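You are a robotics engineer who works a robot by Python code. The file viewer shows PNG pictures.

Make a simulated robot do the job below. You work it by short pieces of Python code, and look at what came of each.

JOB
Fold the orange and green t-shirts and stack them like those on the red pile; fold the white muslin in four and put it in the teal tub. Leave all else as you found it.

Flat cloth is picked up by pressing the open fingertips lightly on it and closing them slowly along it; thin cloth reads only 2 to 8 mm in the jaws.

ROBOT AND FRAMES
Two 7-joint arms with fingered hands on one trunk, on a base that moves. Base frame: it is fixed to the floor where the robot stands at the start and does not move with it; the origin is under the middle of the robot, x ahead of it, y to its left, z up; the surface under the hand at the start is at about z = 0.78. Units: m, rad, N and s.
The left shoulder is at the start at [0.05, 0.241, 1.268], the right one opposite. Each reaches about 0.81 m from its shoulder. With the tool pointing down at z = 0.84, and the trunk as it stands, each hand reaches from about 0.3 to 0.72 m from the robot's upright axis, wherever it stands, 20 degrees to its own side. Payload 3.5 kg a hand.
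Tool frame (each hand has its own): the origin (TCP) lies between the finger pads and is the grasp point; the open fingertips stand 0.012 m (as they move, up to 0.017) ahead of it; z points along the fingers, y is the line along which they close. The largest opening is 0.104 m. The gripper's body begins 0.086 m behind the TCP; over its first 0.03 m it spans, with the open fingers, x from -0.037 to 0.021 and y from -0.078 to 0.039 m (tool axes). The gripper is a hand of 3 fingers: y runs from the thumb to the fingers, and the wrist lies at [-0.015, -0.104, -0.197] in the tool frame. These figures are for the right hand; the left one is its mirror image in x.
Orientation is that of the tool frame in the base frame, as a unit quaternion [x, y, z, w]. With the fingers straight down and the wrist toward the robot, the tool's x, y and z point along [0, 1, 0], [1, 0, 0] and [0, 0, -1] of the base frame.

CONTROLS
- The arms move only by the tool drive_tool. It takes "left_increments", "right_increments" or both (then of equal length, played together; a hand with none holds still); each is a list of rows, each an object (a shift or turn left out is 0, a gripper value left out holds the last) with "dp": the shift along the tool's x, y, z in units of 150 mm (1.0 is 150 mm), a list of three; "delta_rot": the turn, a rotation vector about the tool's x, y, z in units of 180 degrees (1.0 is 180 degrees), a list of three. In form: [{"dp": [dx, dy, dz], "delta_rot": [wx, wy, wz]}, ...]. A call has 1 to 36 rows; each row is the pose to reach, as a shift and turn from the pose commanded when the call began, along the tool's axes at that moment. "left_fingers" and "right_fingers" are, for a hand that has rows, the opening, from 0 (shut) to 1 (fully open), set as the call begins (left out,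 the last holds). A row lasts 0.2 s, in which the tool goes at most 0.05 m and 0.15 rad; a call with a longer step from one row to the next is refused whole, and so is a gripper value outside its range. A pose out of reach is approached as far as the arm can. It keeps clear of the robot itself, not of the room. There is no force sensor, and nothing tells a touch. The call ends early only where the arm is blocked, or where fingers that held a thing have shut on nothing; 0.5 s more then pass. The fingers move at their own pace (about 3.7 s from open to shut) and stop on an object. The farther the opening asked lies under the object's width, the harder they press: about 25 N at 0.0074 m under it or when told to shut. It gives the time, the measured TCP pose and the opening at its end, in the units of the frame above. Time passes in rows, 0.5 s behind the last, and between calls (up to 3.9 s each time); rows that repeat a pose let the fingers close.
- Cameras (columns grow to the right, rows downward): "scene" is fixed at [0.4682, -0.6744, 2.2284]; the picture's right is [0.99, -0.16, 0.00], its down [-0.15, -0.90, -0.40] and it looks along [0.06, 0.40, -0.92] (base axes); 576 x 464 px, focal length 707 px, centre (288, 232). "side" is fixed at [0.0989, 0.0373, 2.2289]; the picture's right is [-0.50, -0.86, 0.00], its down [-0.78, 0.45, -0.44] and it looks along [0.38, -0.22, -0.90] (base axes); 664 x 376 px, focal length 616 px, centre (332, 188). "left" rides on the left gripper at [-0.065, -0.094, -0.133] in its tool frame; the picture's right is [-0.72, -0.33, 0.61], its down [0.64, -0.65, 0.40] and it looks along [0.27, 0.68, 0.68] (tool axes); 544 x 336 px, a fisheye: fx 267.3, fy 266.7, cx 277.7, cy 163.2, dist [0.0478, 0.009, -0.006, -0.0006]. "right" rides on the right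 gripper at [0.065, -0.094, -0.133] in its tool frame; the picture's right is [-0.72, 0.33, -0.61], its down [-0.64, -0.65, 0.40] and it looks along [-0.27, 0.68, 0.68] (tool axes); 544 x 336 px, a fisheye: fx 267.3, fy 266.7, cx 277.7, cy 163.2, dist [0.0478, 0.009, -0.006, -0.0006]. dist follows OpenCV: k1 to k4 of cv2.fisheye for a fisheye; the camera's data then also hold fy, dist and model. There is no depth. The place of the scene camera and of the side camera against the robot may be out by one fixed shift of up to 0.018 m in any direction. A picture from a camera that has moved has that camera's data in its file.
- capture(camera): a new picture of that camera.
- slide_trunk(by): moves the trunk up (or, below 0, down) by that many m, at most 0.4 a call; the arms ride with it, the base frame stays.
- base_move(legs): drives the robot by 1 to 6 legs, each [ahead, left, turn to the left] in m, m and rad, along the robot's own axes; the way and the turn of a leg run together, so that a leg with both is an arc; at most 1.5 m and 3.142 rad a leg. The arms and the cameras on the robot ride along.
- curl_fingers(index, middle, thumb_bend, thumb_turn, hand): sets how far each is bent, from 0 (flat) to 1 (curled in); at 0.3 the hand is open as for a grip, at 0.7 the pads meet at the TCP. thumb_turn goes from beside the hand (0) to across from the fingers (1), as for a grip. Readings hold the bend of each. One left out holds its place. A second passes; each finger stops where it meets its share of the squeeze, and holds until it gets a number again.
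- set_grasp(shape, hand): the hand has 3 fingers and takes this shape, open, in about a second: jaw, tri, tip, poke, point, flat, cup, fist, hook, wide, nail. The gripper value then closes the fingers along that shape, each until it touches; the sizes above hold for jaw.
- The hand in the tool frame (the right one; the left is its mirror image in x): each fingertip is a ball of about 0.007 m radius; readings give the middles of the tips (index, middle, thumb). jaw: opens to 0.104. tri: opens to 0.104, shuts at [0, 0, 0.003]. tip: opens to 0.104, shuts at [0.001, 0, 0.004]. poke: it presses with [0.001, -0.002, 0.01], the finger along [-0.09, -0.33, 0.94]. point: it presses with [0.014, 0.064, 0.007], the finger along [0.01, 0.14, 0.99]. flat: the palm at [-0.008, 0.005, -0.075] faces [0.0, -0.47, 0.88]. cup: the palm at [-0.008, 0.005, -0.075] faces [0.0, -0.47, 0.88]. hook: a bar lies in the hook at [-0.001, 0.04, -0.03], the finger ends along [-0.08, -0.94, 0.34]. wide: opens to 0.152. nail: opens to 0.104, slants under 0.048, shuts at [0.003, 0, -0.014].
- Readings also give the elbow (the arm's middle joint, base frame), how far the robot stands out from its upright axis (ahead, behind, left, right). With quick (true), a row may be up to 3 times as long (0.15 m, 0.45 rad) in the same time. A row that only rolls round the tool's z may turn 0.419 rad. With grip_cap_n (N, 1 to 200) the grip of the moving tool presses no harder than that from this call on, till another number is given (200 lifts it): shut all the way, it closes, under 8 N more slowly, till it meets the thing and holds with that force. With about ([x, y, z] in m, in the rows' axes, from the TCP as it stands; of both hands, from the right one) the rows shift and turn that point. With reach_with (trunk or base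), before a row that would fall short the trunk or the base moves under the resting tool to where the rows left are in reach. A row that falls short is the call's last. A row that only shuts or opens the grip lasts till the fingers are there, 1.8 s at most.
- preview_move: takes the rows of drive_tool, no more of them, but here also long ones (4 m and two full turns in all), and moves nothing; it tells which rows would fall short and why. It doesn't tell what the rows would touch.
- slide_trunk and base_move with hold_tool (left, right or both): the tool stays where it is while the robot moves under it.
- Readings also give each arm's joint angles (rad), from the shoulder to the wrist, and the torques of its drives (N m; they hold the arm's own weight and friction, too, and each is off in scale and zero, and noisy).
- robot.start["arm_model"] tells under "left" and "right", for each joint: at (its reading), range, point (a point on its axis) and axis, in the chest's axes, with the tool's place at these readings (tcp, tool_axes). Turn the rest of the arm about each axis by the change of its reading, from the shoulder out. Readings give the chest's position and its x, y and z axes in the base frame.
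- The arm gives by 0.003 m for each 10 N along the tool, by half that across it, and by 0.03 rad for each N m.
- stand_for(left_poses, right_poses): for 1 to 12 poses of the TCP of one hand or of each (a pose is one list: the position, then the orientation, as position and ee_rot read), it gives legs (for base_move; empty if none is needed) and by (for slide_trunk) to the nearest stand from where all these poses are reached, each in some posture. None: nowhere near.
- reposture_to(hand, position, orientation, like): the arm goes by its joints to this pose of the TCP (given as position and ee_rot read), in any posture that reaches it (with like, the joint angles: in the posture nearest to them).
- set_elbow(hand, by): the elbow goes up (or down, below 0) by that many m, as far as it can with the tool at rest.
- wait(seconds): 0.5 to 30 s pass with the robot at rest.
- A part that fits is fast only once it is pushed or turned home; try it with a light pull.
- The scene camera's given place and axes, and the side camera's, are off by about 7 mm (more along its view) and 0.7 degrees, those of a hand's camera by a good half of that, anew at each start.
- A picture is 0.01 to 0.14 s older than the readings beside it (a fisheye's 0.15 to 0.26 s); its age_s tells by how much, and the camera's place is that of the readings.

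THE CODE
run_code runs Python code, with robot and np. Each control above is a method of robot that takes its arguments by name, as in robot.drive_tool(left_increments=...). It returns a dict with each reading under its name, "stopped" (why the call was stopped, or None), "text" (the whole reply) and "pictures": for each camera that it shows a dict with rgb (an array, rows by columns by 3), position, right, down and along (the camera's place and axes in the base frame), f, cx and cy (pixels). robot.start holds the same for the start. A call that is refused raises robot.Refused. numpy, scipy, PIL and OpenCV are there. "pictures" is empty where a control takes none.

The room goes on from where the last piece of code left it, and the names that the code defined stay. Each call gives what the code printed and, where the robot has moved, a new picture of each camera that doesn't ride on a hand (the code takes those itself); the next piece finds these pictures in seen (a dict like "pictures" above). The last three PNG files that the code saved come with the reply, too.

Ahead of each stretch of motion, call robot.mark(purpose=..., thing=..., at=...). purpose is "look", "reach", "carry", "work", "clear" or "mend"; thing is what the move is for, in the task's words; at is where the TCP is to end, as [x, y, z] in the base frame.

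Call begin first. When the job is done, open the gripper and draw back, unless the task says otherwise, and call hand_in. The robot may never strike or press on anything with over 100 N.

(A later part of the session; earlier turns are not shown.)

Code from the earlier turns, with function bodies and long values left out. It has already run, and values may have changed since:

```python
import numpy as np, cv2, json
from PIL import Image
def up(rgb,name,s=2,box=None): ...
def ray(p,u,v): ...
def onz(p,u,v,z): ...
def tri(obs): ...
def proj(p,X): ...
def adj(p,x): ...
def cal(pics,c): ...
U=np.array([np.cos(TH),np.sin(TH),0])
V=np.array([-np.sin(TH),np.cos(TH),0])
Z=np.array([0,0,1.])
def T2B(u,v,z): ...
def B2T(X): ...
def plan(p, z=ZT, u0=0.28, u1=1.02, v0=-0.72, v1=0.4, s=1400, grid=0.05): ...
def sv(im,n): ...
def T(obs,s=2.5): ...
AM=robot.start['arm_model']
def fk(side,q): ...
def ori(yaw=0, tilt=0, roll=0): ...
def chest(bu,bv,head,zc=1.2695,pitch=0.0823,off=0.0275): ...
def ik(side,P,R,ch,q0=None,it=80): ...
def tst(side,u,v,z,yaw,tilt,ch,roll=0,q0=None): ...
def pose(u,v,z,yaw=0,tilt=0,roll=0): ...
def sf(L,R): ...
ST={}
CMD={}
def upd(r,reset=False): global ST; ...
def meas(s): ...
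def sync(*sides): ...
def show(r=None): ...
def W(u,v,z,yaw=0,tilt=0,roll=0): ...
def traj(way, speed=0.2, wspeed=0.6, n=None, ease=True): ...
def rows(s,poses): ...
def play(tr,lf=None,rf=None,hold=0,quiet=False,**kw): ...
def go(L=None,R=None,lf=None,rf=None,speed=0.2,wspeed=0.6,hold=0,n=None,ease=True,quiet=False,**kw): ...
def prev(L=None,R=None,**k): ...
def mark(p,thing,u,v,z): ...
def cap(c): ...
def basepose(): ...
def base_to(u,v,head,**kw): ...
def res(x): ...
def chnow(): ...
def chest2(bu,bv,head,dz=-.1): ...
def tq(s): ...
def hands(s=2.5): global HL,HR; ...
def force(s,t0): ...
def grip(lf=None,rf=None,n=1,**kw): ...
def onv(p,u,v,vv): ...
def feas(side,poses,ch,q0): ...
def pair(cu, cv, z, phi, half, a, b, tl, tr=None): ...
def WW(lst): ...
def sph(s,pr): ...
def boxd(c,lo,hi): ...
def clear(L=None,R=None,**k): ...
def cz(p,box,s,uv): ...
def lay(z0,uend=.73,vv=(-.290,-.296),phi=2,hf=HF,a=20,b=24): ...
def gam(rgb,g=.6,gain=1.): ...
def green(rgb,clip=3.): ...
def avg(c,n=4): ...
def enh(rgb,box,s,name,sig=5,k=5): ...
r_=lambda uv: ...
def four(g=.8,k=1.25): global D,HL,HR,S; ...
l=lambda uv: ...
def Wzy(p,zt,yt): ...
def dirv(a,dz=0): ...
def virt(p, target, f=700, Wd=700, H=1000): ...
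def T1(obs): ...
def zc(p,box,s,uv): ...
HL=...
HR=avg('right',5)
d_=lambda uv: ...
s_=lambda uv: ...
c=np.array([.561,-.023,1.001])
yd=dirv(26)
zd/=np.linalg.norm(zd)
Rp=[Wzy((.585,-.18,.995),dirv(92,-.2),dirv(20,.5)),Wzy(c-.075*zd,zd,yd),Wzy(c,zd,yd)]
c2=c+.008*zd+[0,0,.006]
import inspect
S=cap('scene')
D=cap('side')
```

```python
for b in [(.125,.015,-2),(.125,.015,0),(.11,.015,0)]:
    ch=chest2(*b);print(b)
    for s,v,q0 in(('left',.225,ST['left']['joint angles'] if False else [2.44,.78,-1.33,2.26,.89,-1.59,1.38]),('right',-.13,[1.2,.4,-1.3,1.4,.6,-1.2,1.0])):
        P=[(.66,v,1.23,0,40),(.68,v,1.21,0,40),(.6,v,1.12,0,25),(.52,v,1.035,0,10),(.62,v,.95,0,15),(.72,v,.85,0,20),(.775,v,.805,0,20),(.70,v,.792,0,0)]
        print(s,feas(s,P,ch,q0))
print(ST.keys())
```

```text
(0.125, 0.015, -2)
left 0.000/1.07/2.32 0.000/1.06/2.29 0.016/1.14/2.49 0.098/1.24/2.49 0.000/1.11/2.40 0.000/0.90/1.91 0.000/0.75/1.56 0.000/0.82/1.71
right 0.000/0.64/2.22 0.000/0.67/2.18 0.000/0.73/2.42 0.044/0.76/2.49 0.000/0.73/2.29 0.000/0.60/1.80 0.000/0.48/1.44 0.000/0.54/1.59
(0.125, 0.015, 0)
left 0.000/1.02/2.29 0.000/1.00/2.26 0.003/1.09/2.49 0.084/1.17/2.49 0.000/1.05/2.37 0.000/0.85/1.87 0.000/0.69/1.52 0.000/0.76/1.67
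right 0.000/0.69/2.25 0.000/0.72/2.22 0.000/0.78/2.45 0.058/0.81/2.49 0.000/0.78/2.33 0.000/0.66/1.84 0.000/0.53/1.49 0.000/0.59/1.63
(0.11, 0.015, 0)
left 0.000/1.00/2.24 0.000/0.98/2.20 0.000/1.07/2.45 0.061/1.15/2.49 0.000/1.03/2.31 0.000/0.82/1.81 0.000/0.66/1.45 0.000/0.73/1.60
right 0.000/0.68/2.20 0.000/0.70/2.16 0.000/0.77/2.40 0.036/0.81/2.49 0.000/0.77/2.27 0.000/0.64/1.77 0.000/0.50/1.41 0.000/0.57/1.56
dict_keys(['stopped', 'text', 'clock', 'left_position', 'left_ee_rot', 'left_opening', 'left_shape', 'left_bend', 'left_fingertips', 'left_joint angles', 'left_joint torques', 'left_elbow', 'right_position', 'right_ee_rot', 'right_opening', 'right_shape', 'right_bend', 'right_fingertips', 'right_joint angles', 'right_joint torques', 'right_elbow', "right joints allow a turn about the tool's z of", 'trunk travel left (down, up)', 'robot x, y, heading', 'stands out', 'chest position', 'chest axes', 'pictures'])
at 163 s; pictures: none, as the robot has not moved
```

```python
print(AM['left']['range'],AM['right']['range'])
for b in [(.092,.015,0),(.11,.015,0)]:
    ch=chest2(*b);print(b)
    for s,v,q0 in(('left',.225,[2.44,.78,-1.33,2.26,.89,-1.59,1.38]),('right',-.13,[1.2,.4,-1.3,1.4,.6,-1.2,1.0])):
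        q=q0
        for a in [(.66,v,1.23,0,25),(.68,v,1.21,0,25),(.6,v,1.12,0,5),(.52,v,1.035,0,-12),(.62,v,.95,0,0),(.72,v,.85,0,15),(.775,v,.805,0,20),(.70,v,.792,0,0)]:
            q=tst(s,*a,ch,q0=q)
```

```text
[[-1.15192, 2.96706], [-0.40143, 2.56563], [-2.56563, 2.56563], [0.03491, 2.51327], [-2.86234, 2.86234], [-2.00713, 2.00713], [-3.00197, 3.00197]] [[-1.15192, 2.96706], [-0.40143, 2.56563], [-2.56563, 2.56563], [0.03491, 2.51327], [-2.86234, 2.86234], [-2.00713, 2.00713], [-3.00197, 3.00197]]
(0.092, 0.015, 0)
left (0.66, 0.225, 1.23, 0, 25) err 0.0000 [ 2.17  0.88 -1.42  1.96  1.07 -1.4   1.09] elb [0.36 0.47 1.26] wr [0.48 0.24 1.36]
left (0.68, 0.225, 1.21, 0, 25) err 0.0000 [ 2.1   0.87 -1.42  1.93  1.   -1.36  1.09] elb [0.37 0.47 1.25] wr [0.5  0.24 1.34]
left (0.6, 0.225, 1.12, 0, 5) err 0.0000 [ 2.05  0.94 -1.45  2.09  1.26 -1.51  1.15] elb [0.36 0.48 1.23] wr [0.48 0.24 1.31]
left (0.52, 0.225, 1.035, 0, -12) err 0.0000 [ 1.96  1.   -1.52  2.25  1.41 -1.55  1.25] elb [0.35 0.49 1.21] wr [0.46 0.24 1.25]
left (0.62, 0.225, 0.95, 0, 0) err 0.0000 [ 1.71  0.93 -1.61  2.06  0.93 -1.28  1.24] elb [0.37 0.48 1.16] wr [0.52 0.24 1.15]
left (0.72, 0.225, 0.85, 0, 15) err 0.0000 [ 1.39  0.77 -1.61  1.69  0.37 -0.95  1.38] elb [0.39 0.44 1.09] wr [0.57 0.24 1.01]
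left (0.775, 0.225, 0.805, 0, 20) err 0.0000 [ 1.26  0.61 -1.53  1.35  0.19 -0.75  1.4 ] elb [0.4  0.41 1.05] wr [0.61 0.24 0.95]
left (0.7, 0.225, 0.792, 0, 0) err 0.0000 [ 1.33  0.69 -1.56  1.51  0.67 -0.95  1.12] elb [0.4  0.42 1.07] wr [0.6  0.24 0.99]
right (0.66, -0.13, 1.23, 0, 25) err 0.0001 [ 1.88  0.61 -1.04  1.92  0.85 -1.71  1.06] elb [ 0.43 -0.38  1.22] wr [ 0.48 -0.15  1.36]
right (0.68, -0.13, 1.21, 0, 25) err 0.0000 [ 1.89  0.63 -1.16  1.89  0.84 -1.59  1.09] elb [ 0.42 -0.38  1.22] wr [ 0.5  -0.15  1.34]
right (0.6, -0.13, 1.12, 0, 5) err 0.0000 [ 1.91  0.71 -1.28  2.05  1.17 -1.68  1.26] elb [ 0.41 -0.4   1.22] wr [ 0.48 -0.15  1.31]
right (0.52, -0.13, 1.035, 0, -12) err 0.0000 [ 1.88  0.77 -1.43  2.21  1.37 -1.65  1.42] elb [ 0.4  -0.42  1.21] wr [ 0.46 -0.15  1.25]
right (0.62, -0.13, 0.95, 0, 0) err 0.0000 [ 1.68  0.73 -1.58  2.02  0.89 -1.39  1.36] elb [ 0.41 -0.41  1.15] wr [ 0.52 -0.15  1.15]
right (0.72, -0.13, 0.85, 0, 15) err 0.0000 [ 1.4   0.6  -1.62  1.66  0.35 -1.07  1.44] elb [ 0.42 -0.37  1.08] wr [ 0.57 -0.15  1.01]
right (0.775, -0.13, 0.805, 0, 20) err 0.0000 [ 1.27  0.46 -1.55  1.31  0.17 -0.85  1.44] elb [ 0.42 -0.33  1.04] wr [ 0.61 -0.15  0.95]
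right (0.7, -0.13, 0.792, 0, 0) err 0.0000 [ 1.31  0.53 -1.53  1.47  0.62 -1.05  1.19] elb [ 0.42 -0.35  1.06] wr [ 0.6  -0.15  0.99]
(0.11, 0.015, 0)
left (0.66, 0.225, 1.23, 0, 25) err 0.0000 [ 2.19  0.91 -1.41  2.03  1.08 -1.44  1.12] elb [0.37 0.48 1.26] wr [0.48 0.24 1.36]
left (0.68, 0.225, 1.21, 0, 25) err 0.0000 [ 2.12  0.9  -1.41  2.    1.02 -1.4   1.12] elb [0.38 0.47 1.25] wr [0.5  0.24 1.34]
left (0.6, 0.225, 1.12, 0, 5) err 0.0000 [ 2.07  0.97 -1.44  2.16  1.28 -1.53  1.19] elb [0.37 0.49 1.24] wr [0.48 0.24 1.31]
left (0.52, 0.225, 1.035, 0, -12) err 0.0000 [ 1.98  1.03 -1.52  2.32  1.43 -1.56  1.29] elb [0.36 0.5  1.21] wr [0.46 0.24 1.25]
left (0.62, 0.225, 0.95, 0, 0) err 0.0000 [ 1.72  0.96 -1.62  2.14  0.91 -1.3   1.28] elb [0.38 0.49 1.16] wr [0.52 0.24 1.15]
left (0.72, 0.225, 0.85, 0, 15) err 0.0000 [ 1.39  0.81 -1.63  1.77  0.34 -0.98  1.42] elb [0.4  0.45 1.09] wr [0.57 0.24 1.01]
left (0.775, 0.225, 0.805, 0, 20) err 0.0000 [ 1.25  0.66 -1.54  1.45  0.16 -0.8   1.44] elb [0.41 0.42 1.05] wr [0.61 0.24 0.95]
left (0.7, 0.225, 0.792, 0, 0) err 0.0000 [ 1.32  0.73 -1.57  1.6   0.64 -0.98  1.17] elb [0.41 0.43 1.07] wr [0.6  0.24 0.99]
right (0.66, -0.13, 1.23, 0, 25) err 0.0001 [ 1.89  0.63 -1.04  1.99  0.88 -1.74  1.1 ] elb [ 0.44 -0.38  1.22] wr [ 0.48 -0.15  1.36]
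right (0.68, -0.13, 1.21, 0, 25) err 0.0000 [ 1.92  0.66 -1.17  1.96  0.87 -1.63  1.14] elb [ 0.43 -0.39  1.23] wr [ 0.5  -0.15  1.34]
right (0.6, -0.13, 1.12, 0, 5) err 0.0000 [ 1.94  0.73 -1.29  2.12  1.2  -1.69  1.31] elb [ 0.42 -0.41  1.22] wr [ 0.48 -0.15  1.31]
right (0.52, -0.13, 1.035, 0, -12) err 0.0000 [ 1.91  0.79 -1.44  2.28  1.4  -1.64  1.47] elb [ 0.42 -0.42  1.21] wr [ 0.46 -0.15  1.25]
right (0.62, -0.13, 0.95, 0, 0) err 0.0000 [ 1.7   0.75 -1.61  2.1   0.89 -1.41  1.42] elb [ 0.43 -0.41  1.16] wr [ 0.52 -0.15  1.15]
right (0.72, -0.13, 0.85, 0, 15) err 0.0000 [ 1.41  0.63 -1.65  1.74  0.33 -1.11  1.49] elb [ 0.43 -0.38  1.08] wr [ 0.57 -0.15  1.01]
right (0.775, -0.13, 0.805, 0, 20) err 0.0000 [ 1.27  0.5  -1.57  1.41  0.14 -0.91  1.49] elb [ 0.44 -0.35  1.04] wr [ 0.61 -0.15  0.95]
right (0.7, -0.13, 0.792, 0, 0) err 0.0000 [ 1.31  0.57 -1.55  1.56  0.59 -1.09  1.25] elb [ 0.43 -0.36  1.06] wr [ 0.6  -0.15  0.99]
at 163 s; pictures: none, as the robot has not moved
```

```python
mark('carry','green t-shirt',.62,.225,1.24)
base_to(.11,.015,0);show()
pl=B2T(CMD['left'][0]);pr=B2T(CMD['right'][0]);print(pl,pr,np.linalg.norm(pl-pr))
def yawroll(R):
    y=B2T(R[:,1]);z=B2T(R[:,2]);return np.degrees(np.arctan2(y[1],y[0])),y.round(2),z.round(2)
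print(yawroll(CMD['left'][1]),yawroll(CMD['right'][1]))
def lev(ang,cu,cv,cz,d=.352):
    n=np.array([0,np.sin(np.radians(ang)),np.cos(np.radians(ang))])*d/2
    c=np.array([cu,cv,cz]);return c+n,c-n
Lp=[];Rp=[]
for ang,cu,cv,cz,(ly,lt),(ry,rt,rr) in [(30,.58,.10,1.205,(-2,48),(28,0,85)),(60,.60,.07,1.235,(0,38),(14,12,45)),(90,.63,.048,1.25,(0,28),(0,25,8))]:
    a,b=lev(ang,cu,cv,cz);Lp.append(W(*a,ly,lt));Rp.append(W(*b,ry,rt,rr));print(a,b)
clear(Lp,Rp);prev(Lp,Rp)
ch=chnow();q=np.array(ST['right_joint angles'])
for P,R in traj({'left':Lp,'right':Rp})['right'][::2]:
    q,e,pts=ik('right',P,R,ch,q);print(round(e,4),q.round(2),pts[3].round(2))
```

```text
base [0.108 0.015 0.209] None
t 164.4 stopped None
  left T [0.5793 0.1519 1.3598] d [0. 0. 0.] drot [0. 0. 0.] open 0.0 elb [0.36 0.45 1.32] q [ 2.44  0.78 -1.33  2.26  0.89 -1.59  1.38]
  right T [0.5677 0.1016 1.0097] d [0. 0. 0.] drot [0. 0. 0.] open 0.0 elb [ 0.37 -0.27  0.93] q [ 0.75  0.21 -0.76  1.35  2.35 -0.9   0.12]
[0.5793 0.1519 1.3598] [0.5677 0.1016 1.0097] 0.35387504856940666
(np.float64(-2.7897356005344234), array([ 0.62, -0.03,  0.79]), array([ 0.79, -0.04, -0.62])) (np.float64(38.235853425740146), array([0.79, 0.62, 0.  ]), array([-0.59,  0.75,  0.31]))
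[0.58   0.188  1.3574] [0.58   0.012  1.0526]
[0.6    0.2224 1.323 ] [ 0.6    -0.0824  1.147 ]
[0.63  0.224 1.25 ] [ 0.63  -0.128  1.25 ]
18 {}
18 rows: every row is in reach
left fingertips at the last pose, as now bent (base frame): [[0.663, 0.1, 1.248], [0.665, 0.117, 1.246], [0.654, 0.109, 1.242]]
right fingertips at the last pose, as now bent (base frame): [[0.603, -0.233, 1.248], [0.602, -0.25, 1.247], [0.589, -0.237, 1.242]]
0.0 [ 0.7   0.21 -0.65  1.43  2.17 -0.93  0.24] [ 0.36 -0.27  0.92]
0.0 [ 0.74  0.41 -0.61  1.67  1.98 -0.87  0.46] [ 0.36 -0.33  0.94]
0.0 [ 0.82  0.58 -0.59  1.84  1.81 -0.85  0.65] [ 0.37 -0.38  0.98]
0.0 [ 0.93  0.73 -0.59  1.97  1.65 -0.88  0.81] [ 0.37 -0.41  1.01]
0.0 [ 1.08  0.83 -0.6   2.06  1.51 -0.96  0.94] [ 0.37 -0.44  1.06]
0.0 [ 1.25  0.88 -0.64  2.11  1.38 -1.08  1.04] [ 0.38 -0.45  1.09]
0.0 [ 1.48  0.88 -0.74  2.14  1.26 -1.27  1.15] [ 0.39 -0.45  1.14]
0.0 [ 1.72  0.84 -0.88  2.13  1.16 -1.44  1.2 ] [ 0.41 -0.44  1.18]
0.0 [ 1.96  0.77 -1.06  2.09  1.08 -1.58  1.23] [ 0.41 -0.42  1.23]
at 165 s; pictures: scene, side
```

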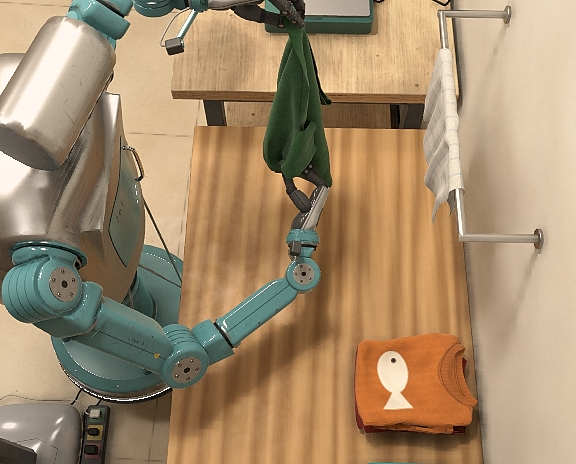

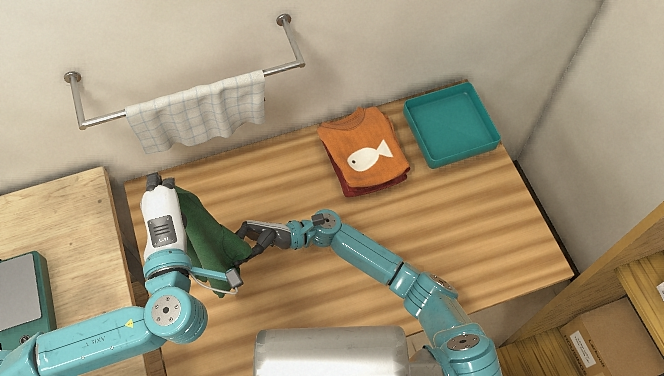

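```python
Lp=[];Rp=[]
for ang,cu,cv,cz,(ly,lt),(ry,rt,rr) in [(30,.585,.10,1.205,(-2,48),(28,0,85)),(60,.62,.07,1.235,(0,38),(14,12,45)),(90,.67,.048,1.25,(0,28),(0,25,8))]:
    a,b=lev(ang,cu,cv,cz);Lp.append(W(*a,ly,lt));Rp.append(W(*b,ry,rt,rr))
clear(Lp,Rp)
mark('carry','green t-shirt',.67,-.128,1.25)
go(Lp,Rp,speed=.17)
print(ST['left_fingertips'],ST['right_fingertips'])
hands()
```

```text
18 {}
t 168.8 stopped None
  left T [0.6704 0.2243 1.2494] d [ 0.4  0.3 -0.6] drot [ 0.001 -0.001 -0.002] open 0.0 elb [0.37 0.47 1.27] q [ 2.22  0.89 -1.42  1.99  1.06 -1.41  1.11]
  right T [ 0.6709 -0.1273  1.2499] d [ 0.9  0.7 -0.1] drot [-0.001 -0.005 -0.001] open 0.0 elb [ 0.42 -0.4   1.24] q [ 1.98  0.7  -1.12  1.93  1.   -1.55  1.14]
[[-0.0063, 0.0032, 0.0034], [0.0099, 0.0008, 0.0046], [-0.0006, -0.0091, 0.0042]] [[0.006, 0.004, 0.0051], [-0.0103, 0.0056, 0.0051], [0.0011, -0.0113, 0.0046]]
at 169 s; pictures: scene, side, a.png, b.png
```

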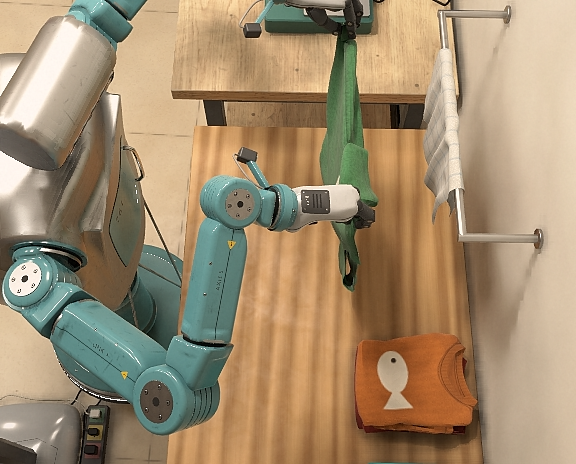

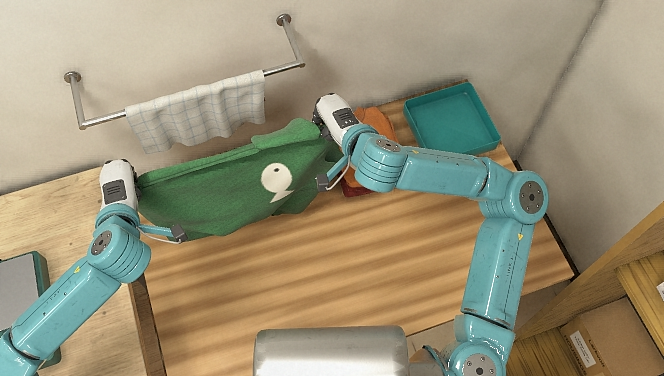

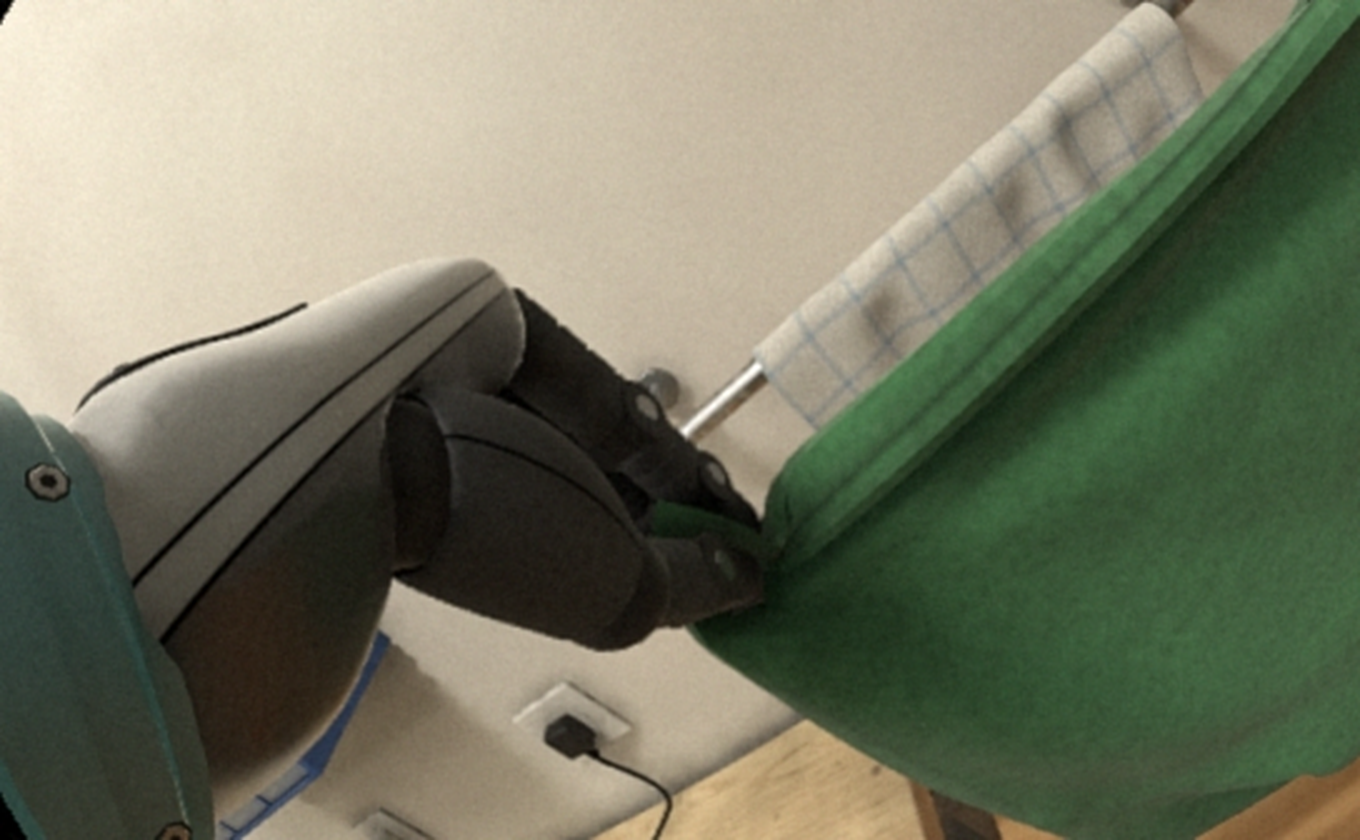

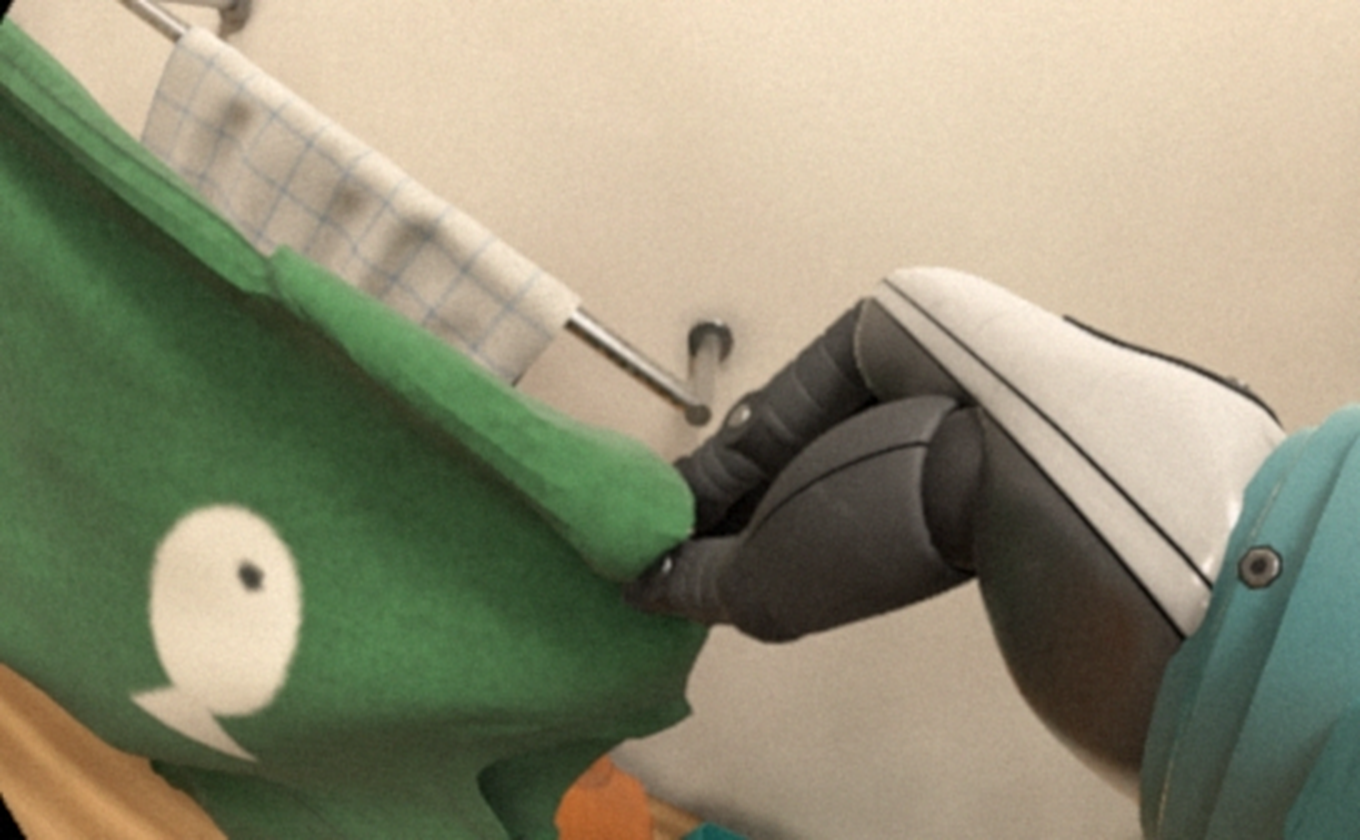

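```python
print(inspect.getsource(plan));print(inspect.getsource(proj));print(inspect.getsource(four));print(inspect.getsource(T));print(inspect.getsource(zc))
HL,HR,S,D=four()
up(gam(D['rgb'],.7),'a.png',4,(110,90,400,270)) if False else None
from PIL import Image
def crop(p,box,s,name,g=.75):
    x0,y0,x1,y1=box;im=(255*(p['rgb'][y0:y1,x0:x1]/255.)**g).astype(np.uint8)
    Image.fromarray(im).resize(((x1-x0)*s,(y1-y0)*s),Image.BICUBIC).save(name)
crop(D,(100,90,400,270),4,'a.png');crop(S,(270,0,440,320),3,'b.png')
```

```text
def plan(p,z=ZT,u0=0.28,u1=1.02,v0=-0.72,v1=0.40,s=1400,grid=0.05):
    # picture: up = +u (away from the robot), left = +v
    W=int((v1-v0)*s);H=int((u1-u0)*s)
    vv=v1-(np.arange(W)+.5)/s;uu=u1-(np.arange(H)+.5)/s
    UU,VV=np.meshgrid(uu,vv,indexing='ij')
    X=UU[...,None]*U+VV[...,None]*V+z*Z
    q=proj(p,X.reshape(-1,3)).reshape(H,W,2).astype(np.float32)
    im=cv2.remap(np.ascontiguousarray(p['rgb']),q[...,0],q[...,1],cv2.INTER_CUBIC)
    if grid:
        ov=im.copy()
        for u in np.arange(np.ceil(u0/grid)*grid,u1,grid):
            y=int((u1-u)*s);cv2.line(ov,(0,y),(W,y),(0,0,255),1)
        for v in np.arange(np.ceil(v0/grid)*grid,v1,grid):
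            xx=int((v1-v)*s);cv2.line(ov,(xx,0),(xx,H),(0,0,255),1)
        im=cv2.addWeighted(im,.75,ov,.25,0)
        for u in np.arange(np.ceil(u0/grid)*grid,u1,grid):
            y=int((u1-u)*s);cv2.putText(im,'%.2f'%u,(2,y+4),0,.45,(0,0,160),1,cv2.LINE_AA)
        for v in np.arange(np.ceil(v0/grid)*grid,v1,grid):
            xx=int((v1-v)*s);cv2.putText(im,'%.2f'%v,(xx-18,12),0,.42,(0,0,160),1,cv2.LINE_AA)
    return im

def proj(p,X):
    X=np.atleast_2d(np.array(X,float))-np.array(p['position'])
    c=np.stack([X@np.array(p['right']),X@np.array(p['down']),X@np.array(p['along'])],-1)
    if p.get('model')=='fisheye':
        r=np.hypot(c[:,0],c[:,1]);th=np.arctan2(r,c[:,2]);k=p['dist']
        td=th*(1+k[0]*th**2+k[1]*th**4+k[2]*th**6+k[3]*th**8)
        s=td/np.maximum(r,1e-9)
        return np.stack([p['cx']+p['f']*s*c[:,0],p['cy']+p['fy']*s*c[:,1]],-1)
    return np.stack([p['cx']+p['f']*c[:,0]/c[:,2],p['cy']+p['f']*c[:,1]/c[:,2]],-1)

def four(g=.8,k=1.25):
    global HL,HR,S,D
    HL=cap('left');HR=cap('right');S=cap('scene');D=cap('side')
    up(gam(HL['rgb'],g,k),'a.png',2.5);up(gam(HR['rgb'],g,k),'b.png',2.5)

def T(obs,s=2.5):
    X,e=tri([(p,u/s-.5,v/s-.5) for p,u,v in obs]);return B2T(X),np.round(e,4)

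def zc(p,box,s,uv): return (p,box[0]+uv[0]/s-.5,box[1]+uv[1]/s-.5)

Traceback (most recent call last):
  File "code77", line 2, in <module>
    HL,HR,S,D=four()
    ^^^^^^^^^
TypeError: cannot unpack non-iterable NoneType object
at 170 s; pictures: a.png, b.png
```

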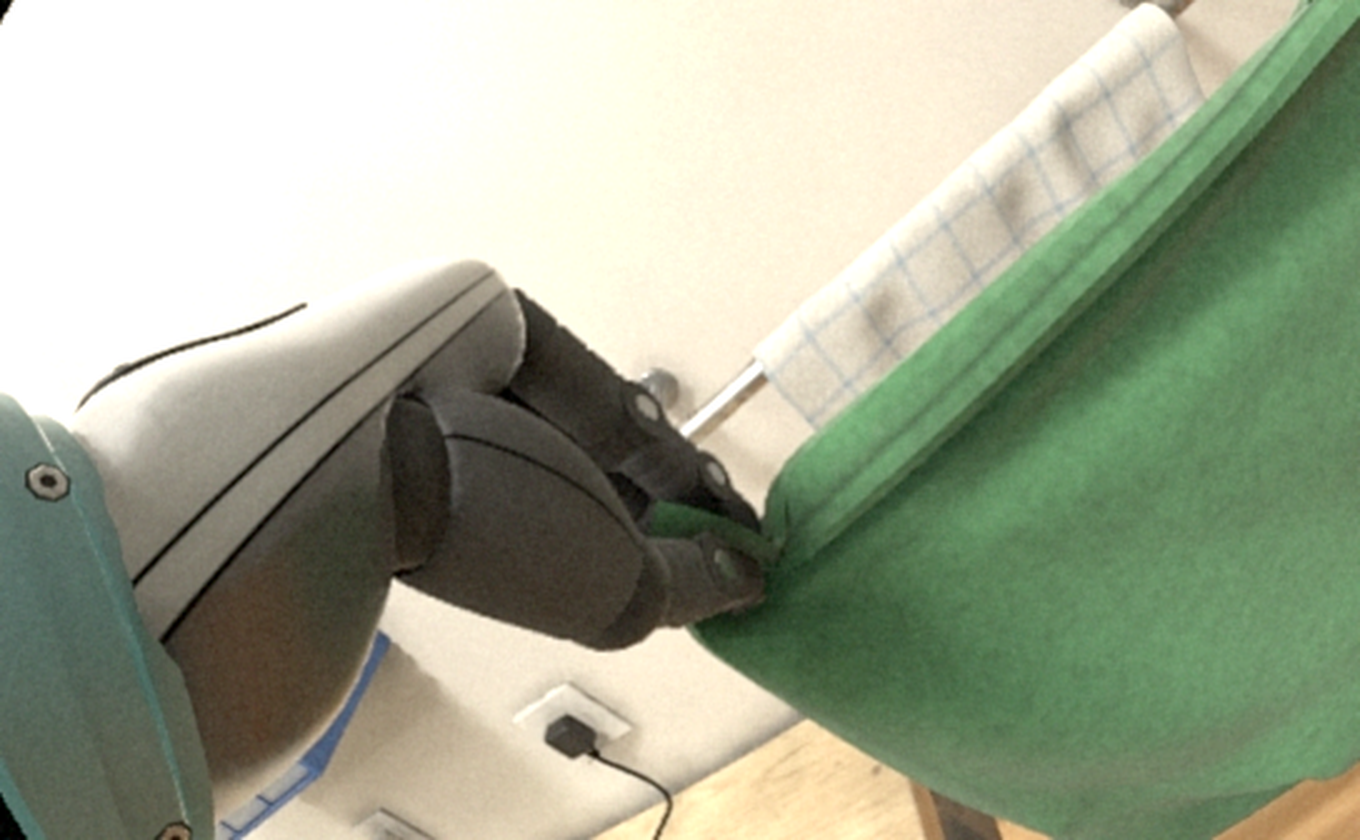

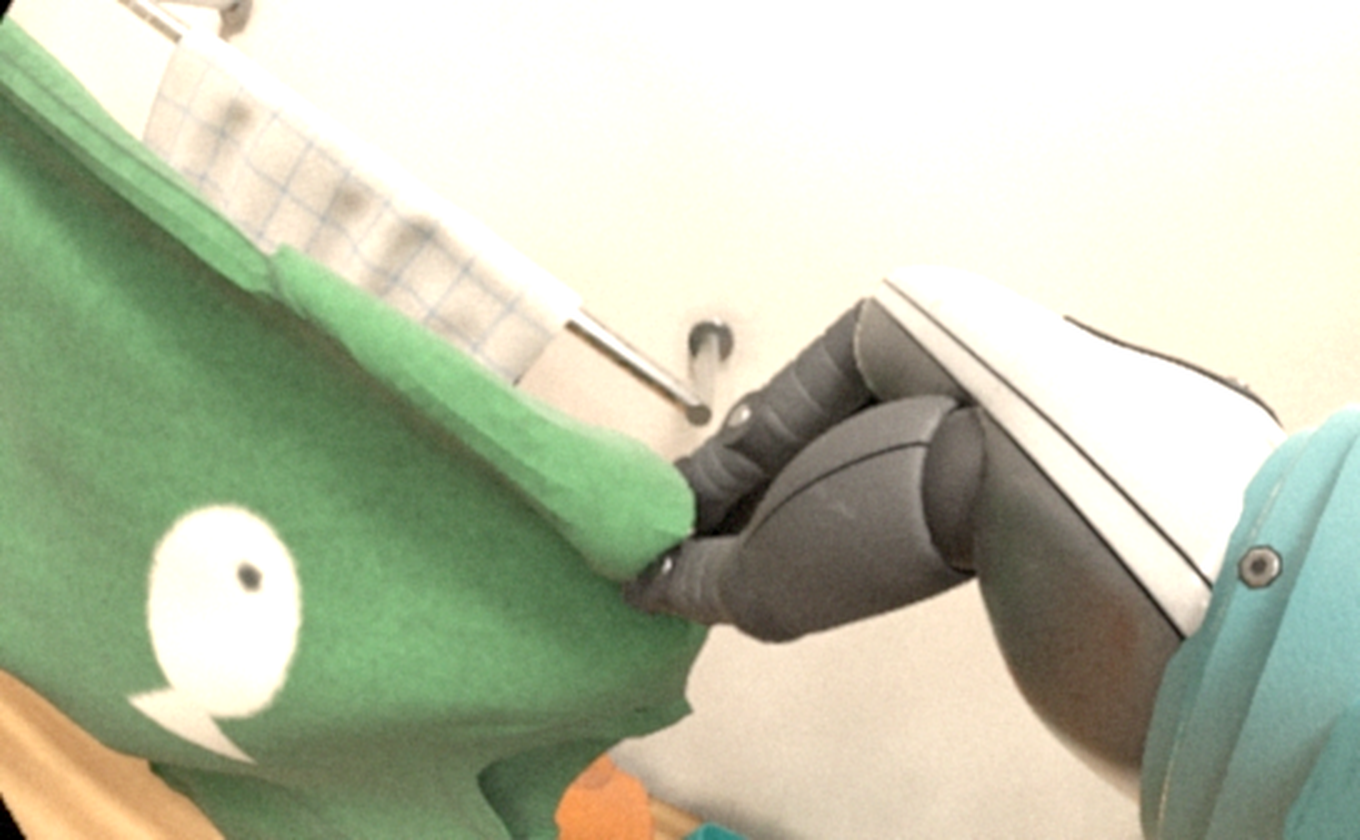

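```python
from PIL import Image
def crop(p,box,s,name,g=.75):
    x0,y0,x1,y1=box;im=(255*(p['rgb'][y0:y1,x0:x1]/255.)**g).astype(np.uint8)
    Image.fromarray(im).resize(((x1-x0)*s,(y1-y0)*s),Image.BICUBIC).save(name)
def elev(p,u,v0=-.25,v1=.33,z0=.76,z1=1.32,s=1200,grid=.05,g=.75):
    Wd=int((v1-v0)*s);H=int((z1-z0)*s)
    vv=v1-(np.arange(Wd)+.5)/s;zz=z1-(np.arange(H)+.5)/s
    ZZ,VV=np.meshgrid(zz,vv,indexing='ij');X=u*U+VV[...,None]*V+ZZ[...,None]*Z
    q=proj(p,X.reshape(-1,3)).reshape(H,Wd,2).astype(np.float32)
    im=cv2.remap((255*(p['rgb']/255.)**g).astype(np.uint8),q[...,0],q[...,1],cv2.INTER_CUBIC);ov=im.copy()
    for z in np.arange(np.ceil(z0/grid)*grid,z1,grid):
        y=int((z1-z)*s);cv2.line(ov,(0,y),(Wd,y),(0,0,255),1);cv2.putText(im,'%.2f'%z,(2,y+4),0,.45,(0,0,160),1,cv2.LINE_AA)
    for v in np.arange(np.ceil(v0/grid)*grid,v1,grid):
        xx=int((v1-v)*s);cv2.line(ov,(xx,0),(xx,H),(0,0,255),1);cv2.putText(im,'%.2f'%v,(xx-18,12),0,.42,(0,0,160),1,cv2.LINE_AA)
    return cv2.addWeighted(im,.75,ov,.25,0)
D=avg('side',3);S=avg('scene',3)
crop(D,(100,90,400,270),4,'a.png');crop(S,(270,0,440,320),3,'b.png')
sv(np.hstack([elev(D,.67),elev(HR,.67)]),'c.png')
```

```text
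at 170 s; pictures: a.png, b.png, c.png
```

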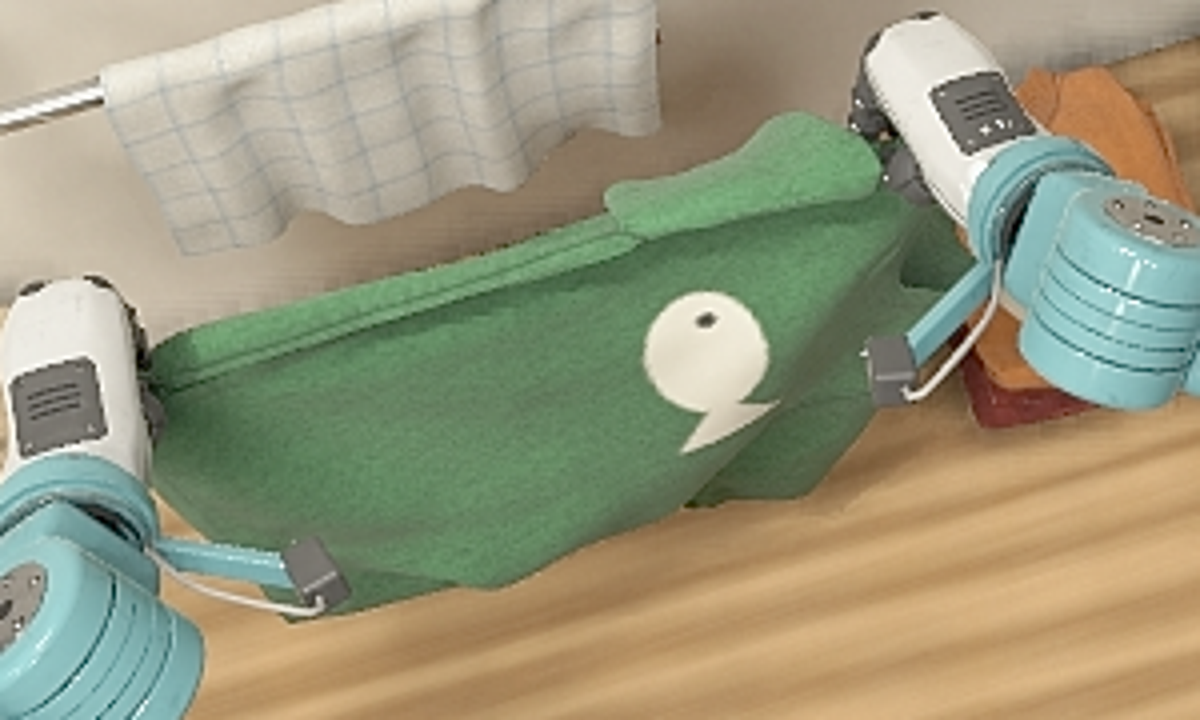

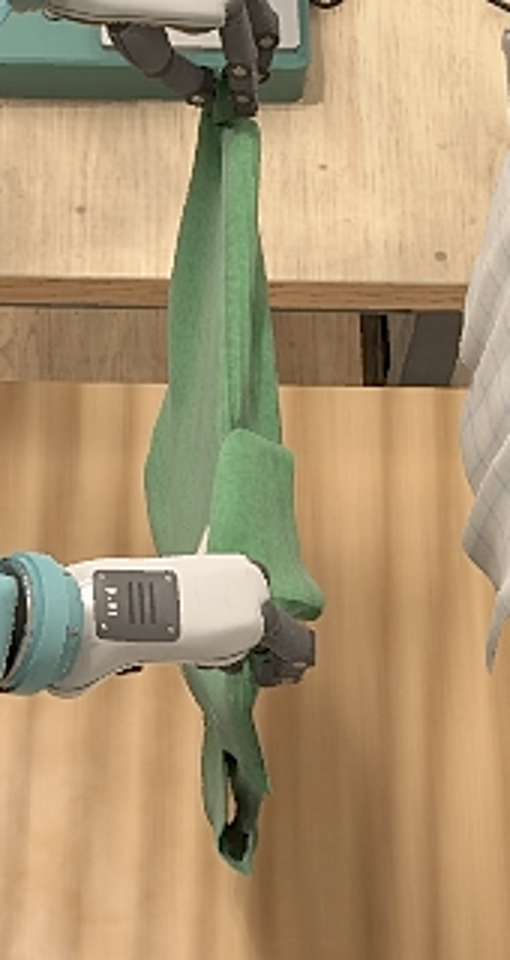

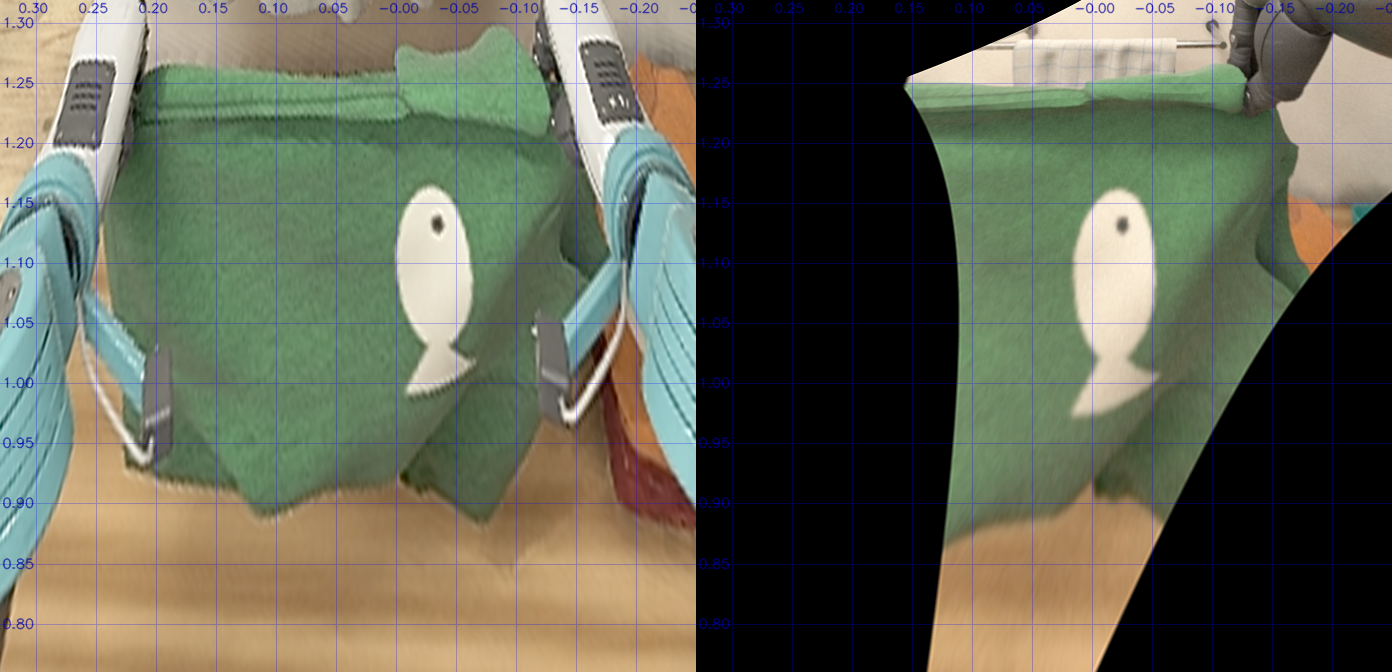

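```python
def onu(p,x,y,u):
    o,d=np.array(p['position']),None
    r_=ray(p,x,y); d=r_[1] if isinstance(r_,tuple) else r_
    t=(u-o@U)/(d@U);return B2T(o+t*d)
def drawpts(p,pts,box,s,g=.7,col=(255,0,0)):
    x0,y0,x1,y1=box;im=(255*(p['rgb'][y0:y1,x0:x1]/255.)**g).astype(np.uint8)
    im=np.array(Image.fromarray(im).resize(((x1-x0)*s,(y1-y0)*s),Image.BICUBIC))
    for k,X in enumerate(pts):
        q=(proj(p,T2B(*X))[0]+.5-[x0,y0])*s;cv2.circle(im,(int(q[0]),int(q[1])),3,col,-1);cv2.putText(im,str(k),(int(q[0])+4,int(q[1])),0,.45,col,1)
    return im
pts=[onu(D,100+805/4-.5,90+497/4-.5,u) for u in np.arange(.64,.73,.02)];print(np.round(pts,3))
sv(drawpts(S,pts,(300,170,420,310),7),'a.png')
sv(drawpts(HL,pts,(344,186,544,336),5),'b.png')
sv(drawpts(HR,pts,(0,186,260,336),5),'c.png')
```

```text
[[ 0.64  -0.068  0.953]
 [ 0.66  -0.072  0.906]
 [ 0.68  -0.076  0.859]
 [ 0.7   -0.081  0.813]
 [ 0.72  -0.085  0.766]]
at 170 s; pictures: a.png, b.png, c.png
```

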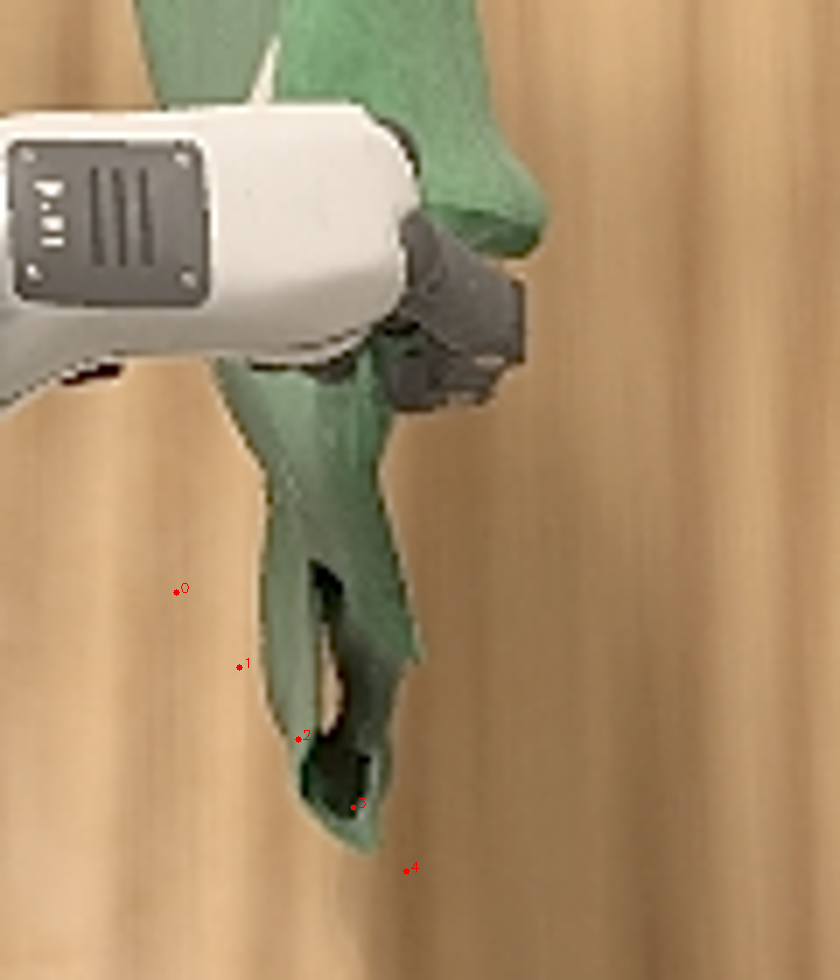

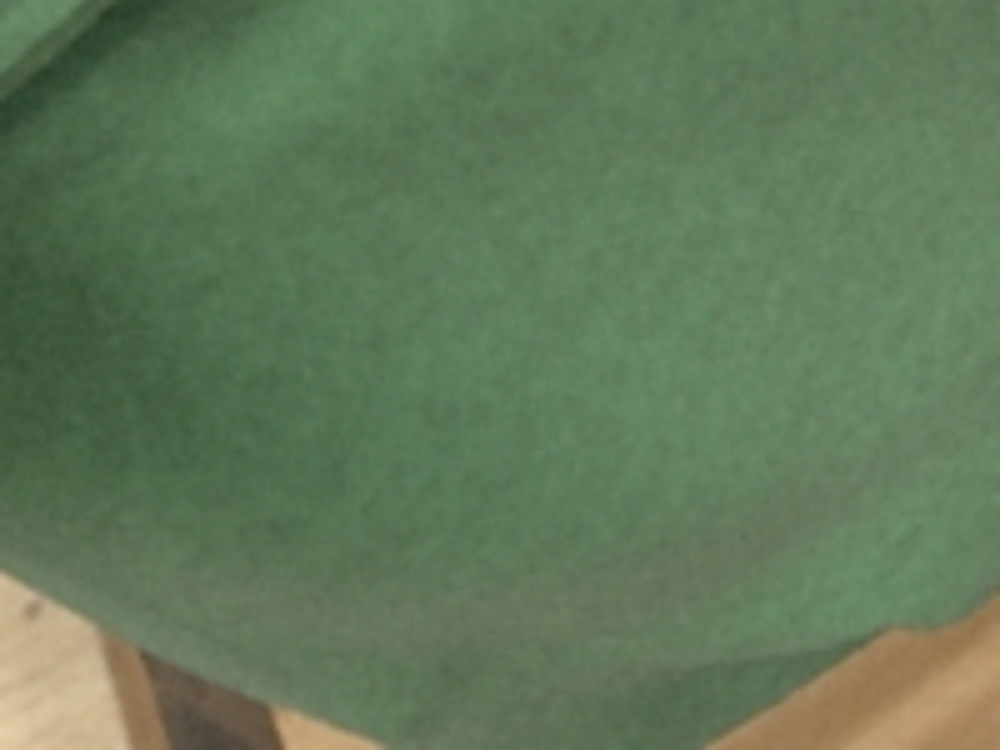

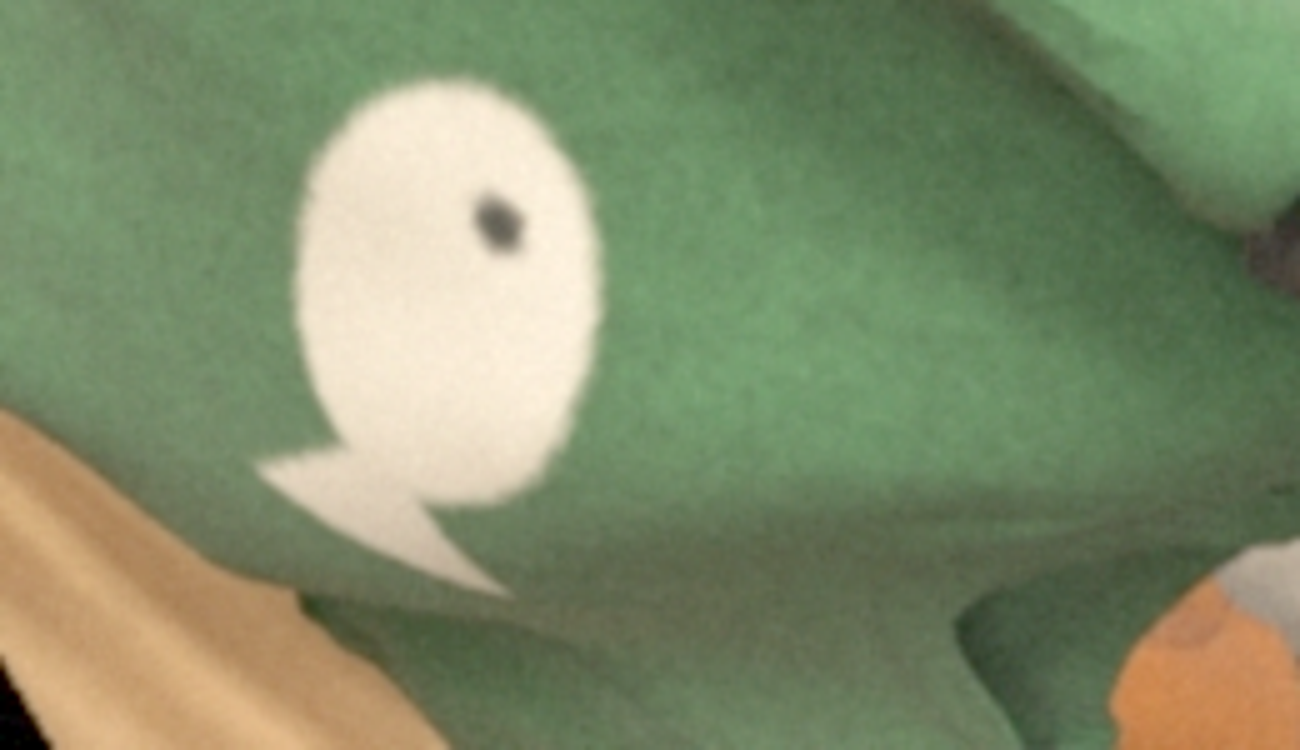

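```python
Dc=lambda x,y:(D,100+x/4-.5,90+y/4-.5)
Rc=lambda x,y:(HR,x/2.5-.5,y/2.5-.5)
for n,a,b in [('eye',(706,320),(249,577)),('tailL',(682,452),(130,695)),('tailR',(778,402),(255,762)),('armpit',(686,506),(152,762)),('upper armpit',(640,240),(270,290))]:
    print(n,T1([Dc(*a),Rc(*b)]))
def both(lst,vl=.224,vr=-.128):
    return [W(u,vl,z,0,t) for u,z,t in lst],[W(u,vr,z,0,t) for u,z,t in lst]
Lp,Rp=both([(.672,1.20,24),(.645,1.165,17),(.585,1.11,3),(.515,1.047,-12)])
clear(Lp,Rp);prev(Lp,Rp)
```

```text
eye (array([ 0.6562, -0.0319,  1.1552]), array([0.0024, 0.0024]))
tailL (array([ 0.6355, -0.0057,  1.0658]), array([0.0007, 0.0007]))
tailR (array([ 0.643 , -0.0607,  1.0715]), array([0.0014, 0.0014]))
armpit (array([ 0.6674, -0.0042,  0.9282]), array([0., 0.]))
upper armpit (array([ 0.6552, -0.0078,  1.2497]), array([0.0028, 0.0028]))
8 {}
8 rows: every row is in reach
left fingertips at the last pose, as now bent (base frame): [[0.547, 0.121, 1.042], [0.548, 0.138, 1.042], [0.537, 0.13, 1.045]]
right fingertips at the last pose, as now bent (base frame): [[0.488, -0.213, 1.041], [0.487, -0.23, 1.041], [0.472, -0.216, 1.046]]
at 170 s; pictures: scene, side
```

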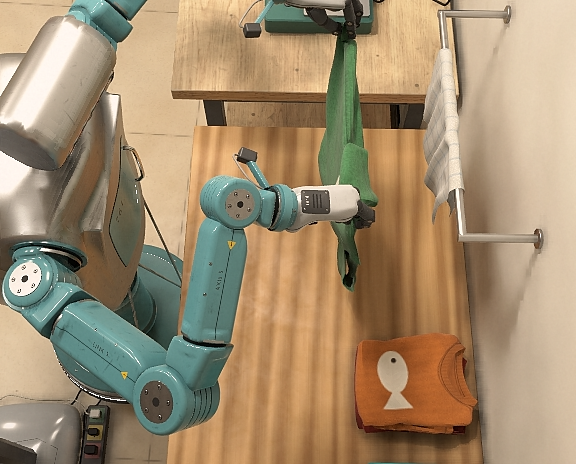

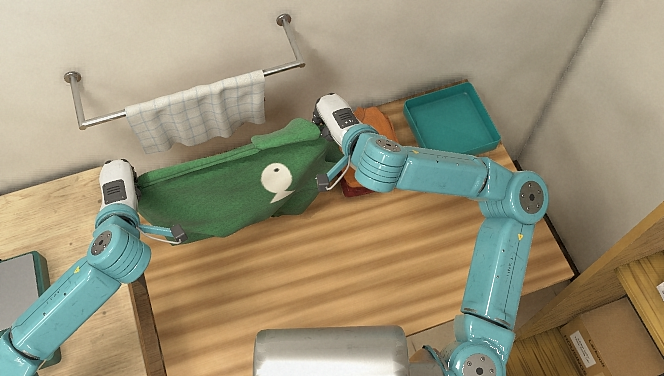

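```python
Lp,Rp=both([(.69,1.19,25),(.662,1.147,17),(.595,1.08,2),(.52,1.013,-14)])
clear(Lp,Rp);prev(Lp,Rp)
mark('work','green t-shirt',.52,-.128,1.013)
go(Lp,Rp,speed=.12)
four();S=avg('scene',3);D=avg('side',3)
crop(S,(200,60,420,330),4,'c.png')
```

```text
9 {}
9 rows: every row is in reach
left fingertips at the last pose, as now bent (base frame): [[0.552, 0.12, 1.008], [0.553, 0.137, 1.008], [0.542, 0.129, 1.011]]
right fingertips at the last pose, as now bent (base frame): [[0.492, -0.214, 1.007], [0.491, -0.231, 1.007], [0.477, -0.217, 1.012]]
t 173.5 stopped None
  left T [0.5195 0.2246 1.013 ] d [-0.5  0.6  0. ] drot [-0.002  0.003 -0.004] open 0.0 elb [0.36 0.5  1.21] q [ 1.97  1.03 -1.59  2.31  1.4  -1.51  1.3 ]
  right T [ 0.52   -0.128   1.0129] d [-0.   0.  -0.1] drot [ 0.    -0.002 -0.001] open 0.0 elb [ 0.43 -0.41  1.17] q [ 1.69  0.75 -1.28  2.27  1.31 -1.76  1.44]
at 174 s; pictures: scene, side, a.png, b.png, c.png
```

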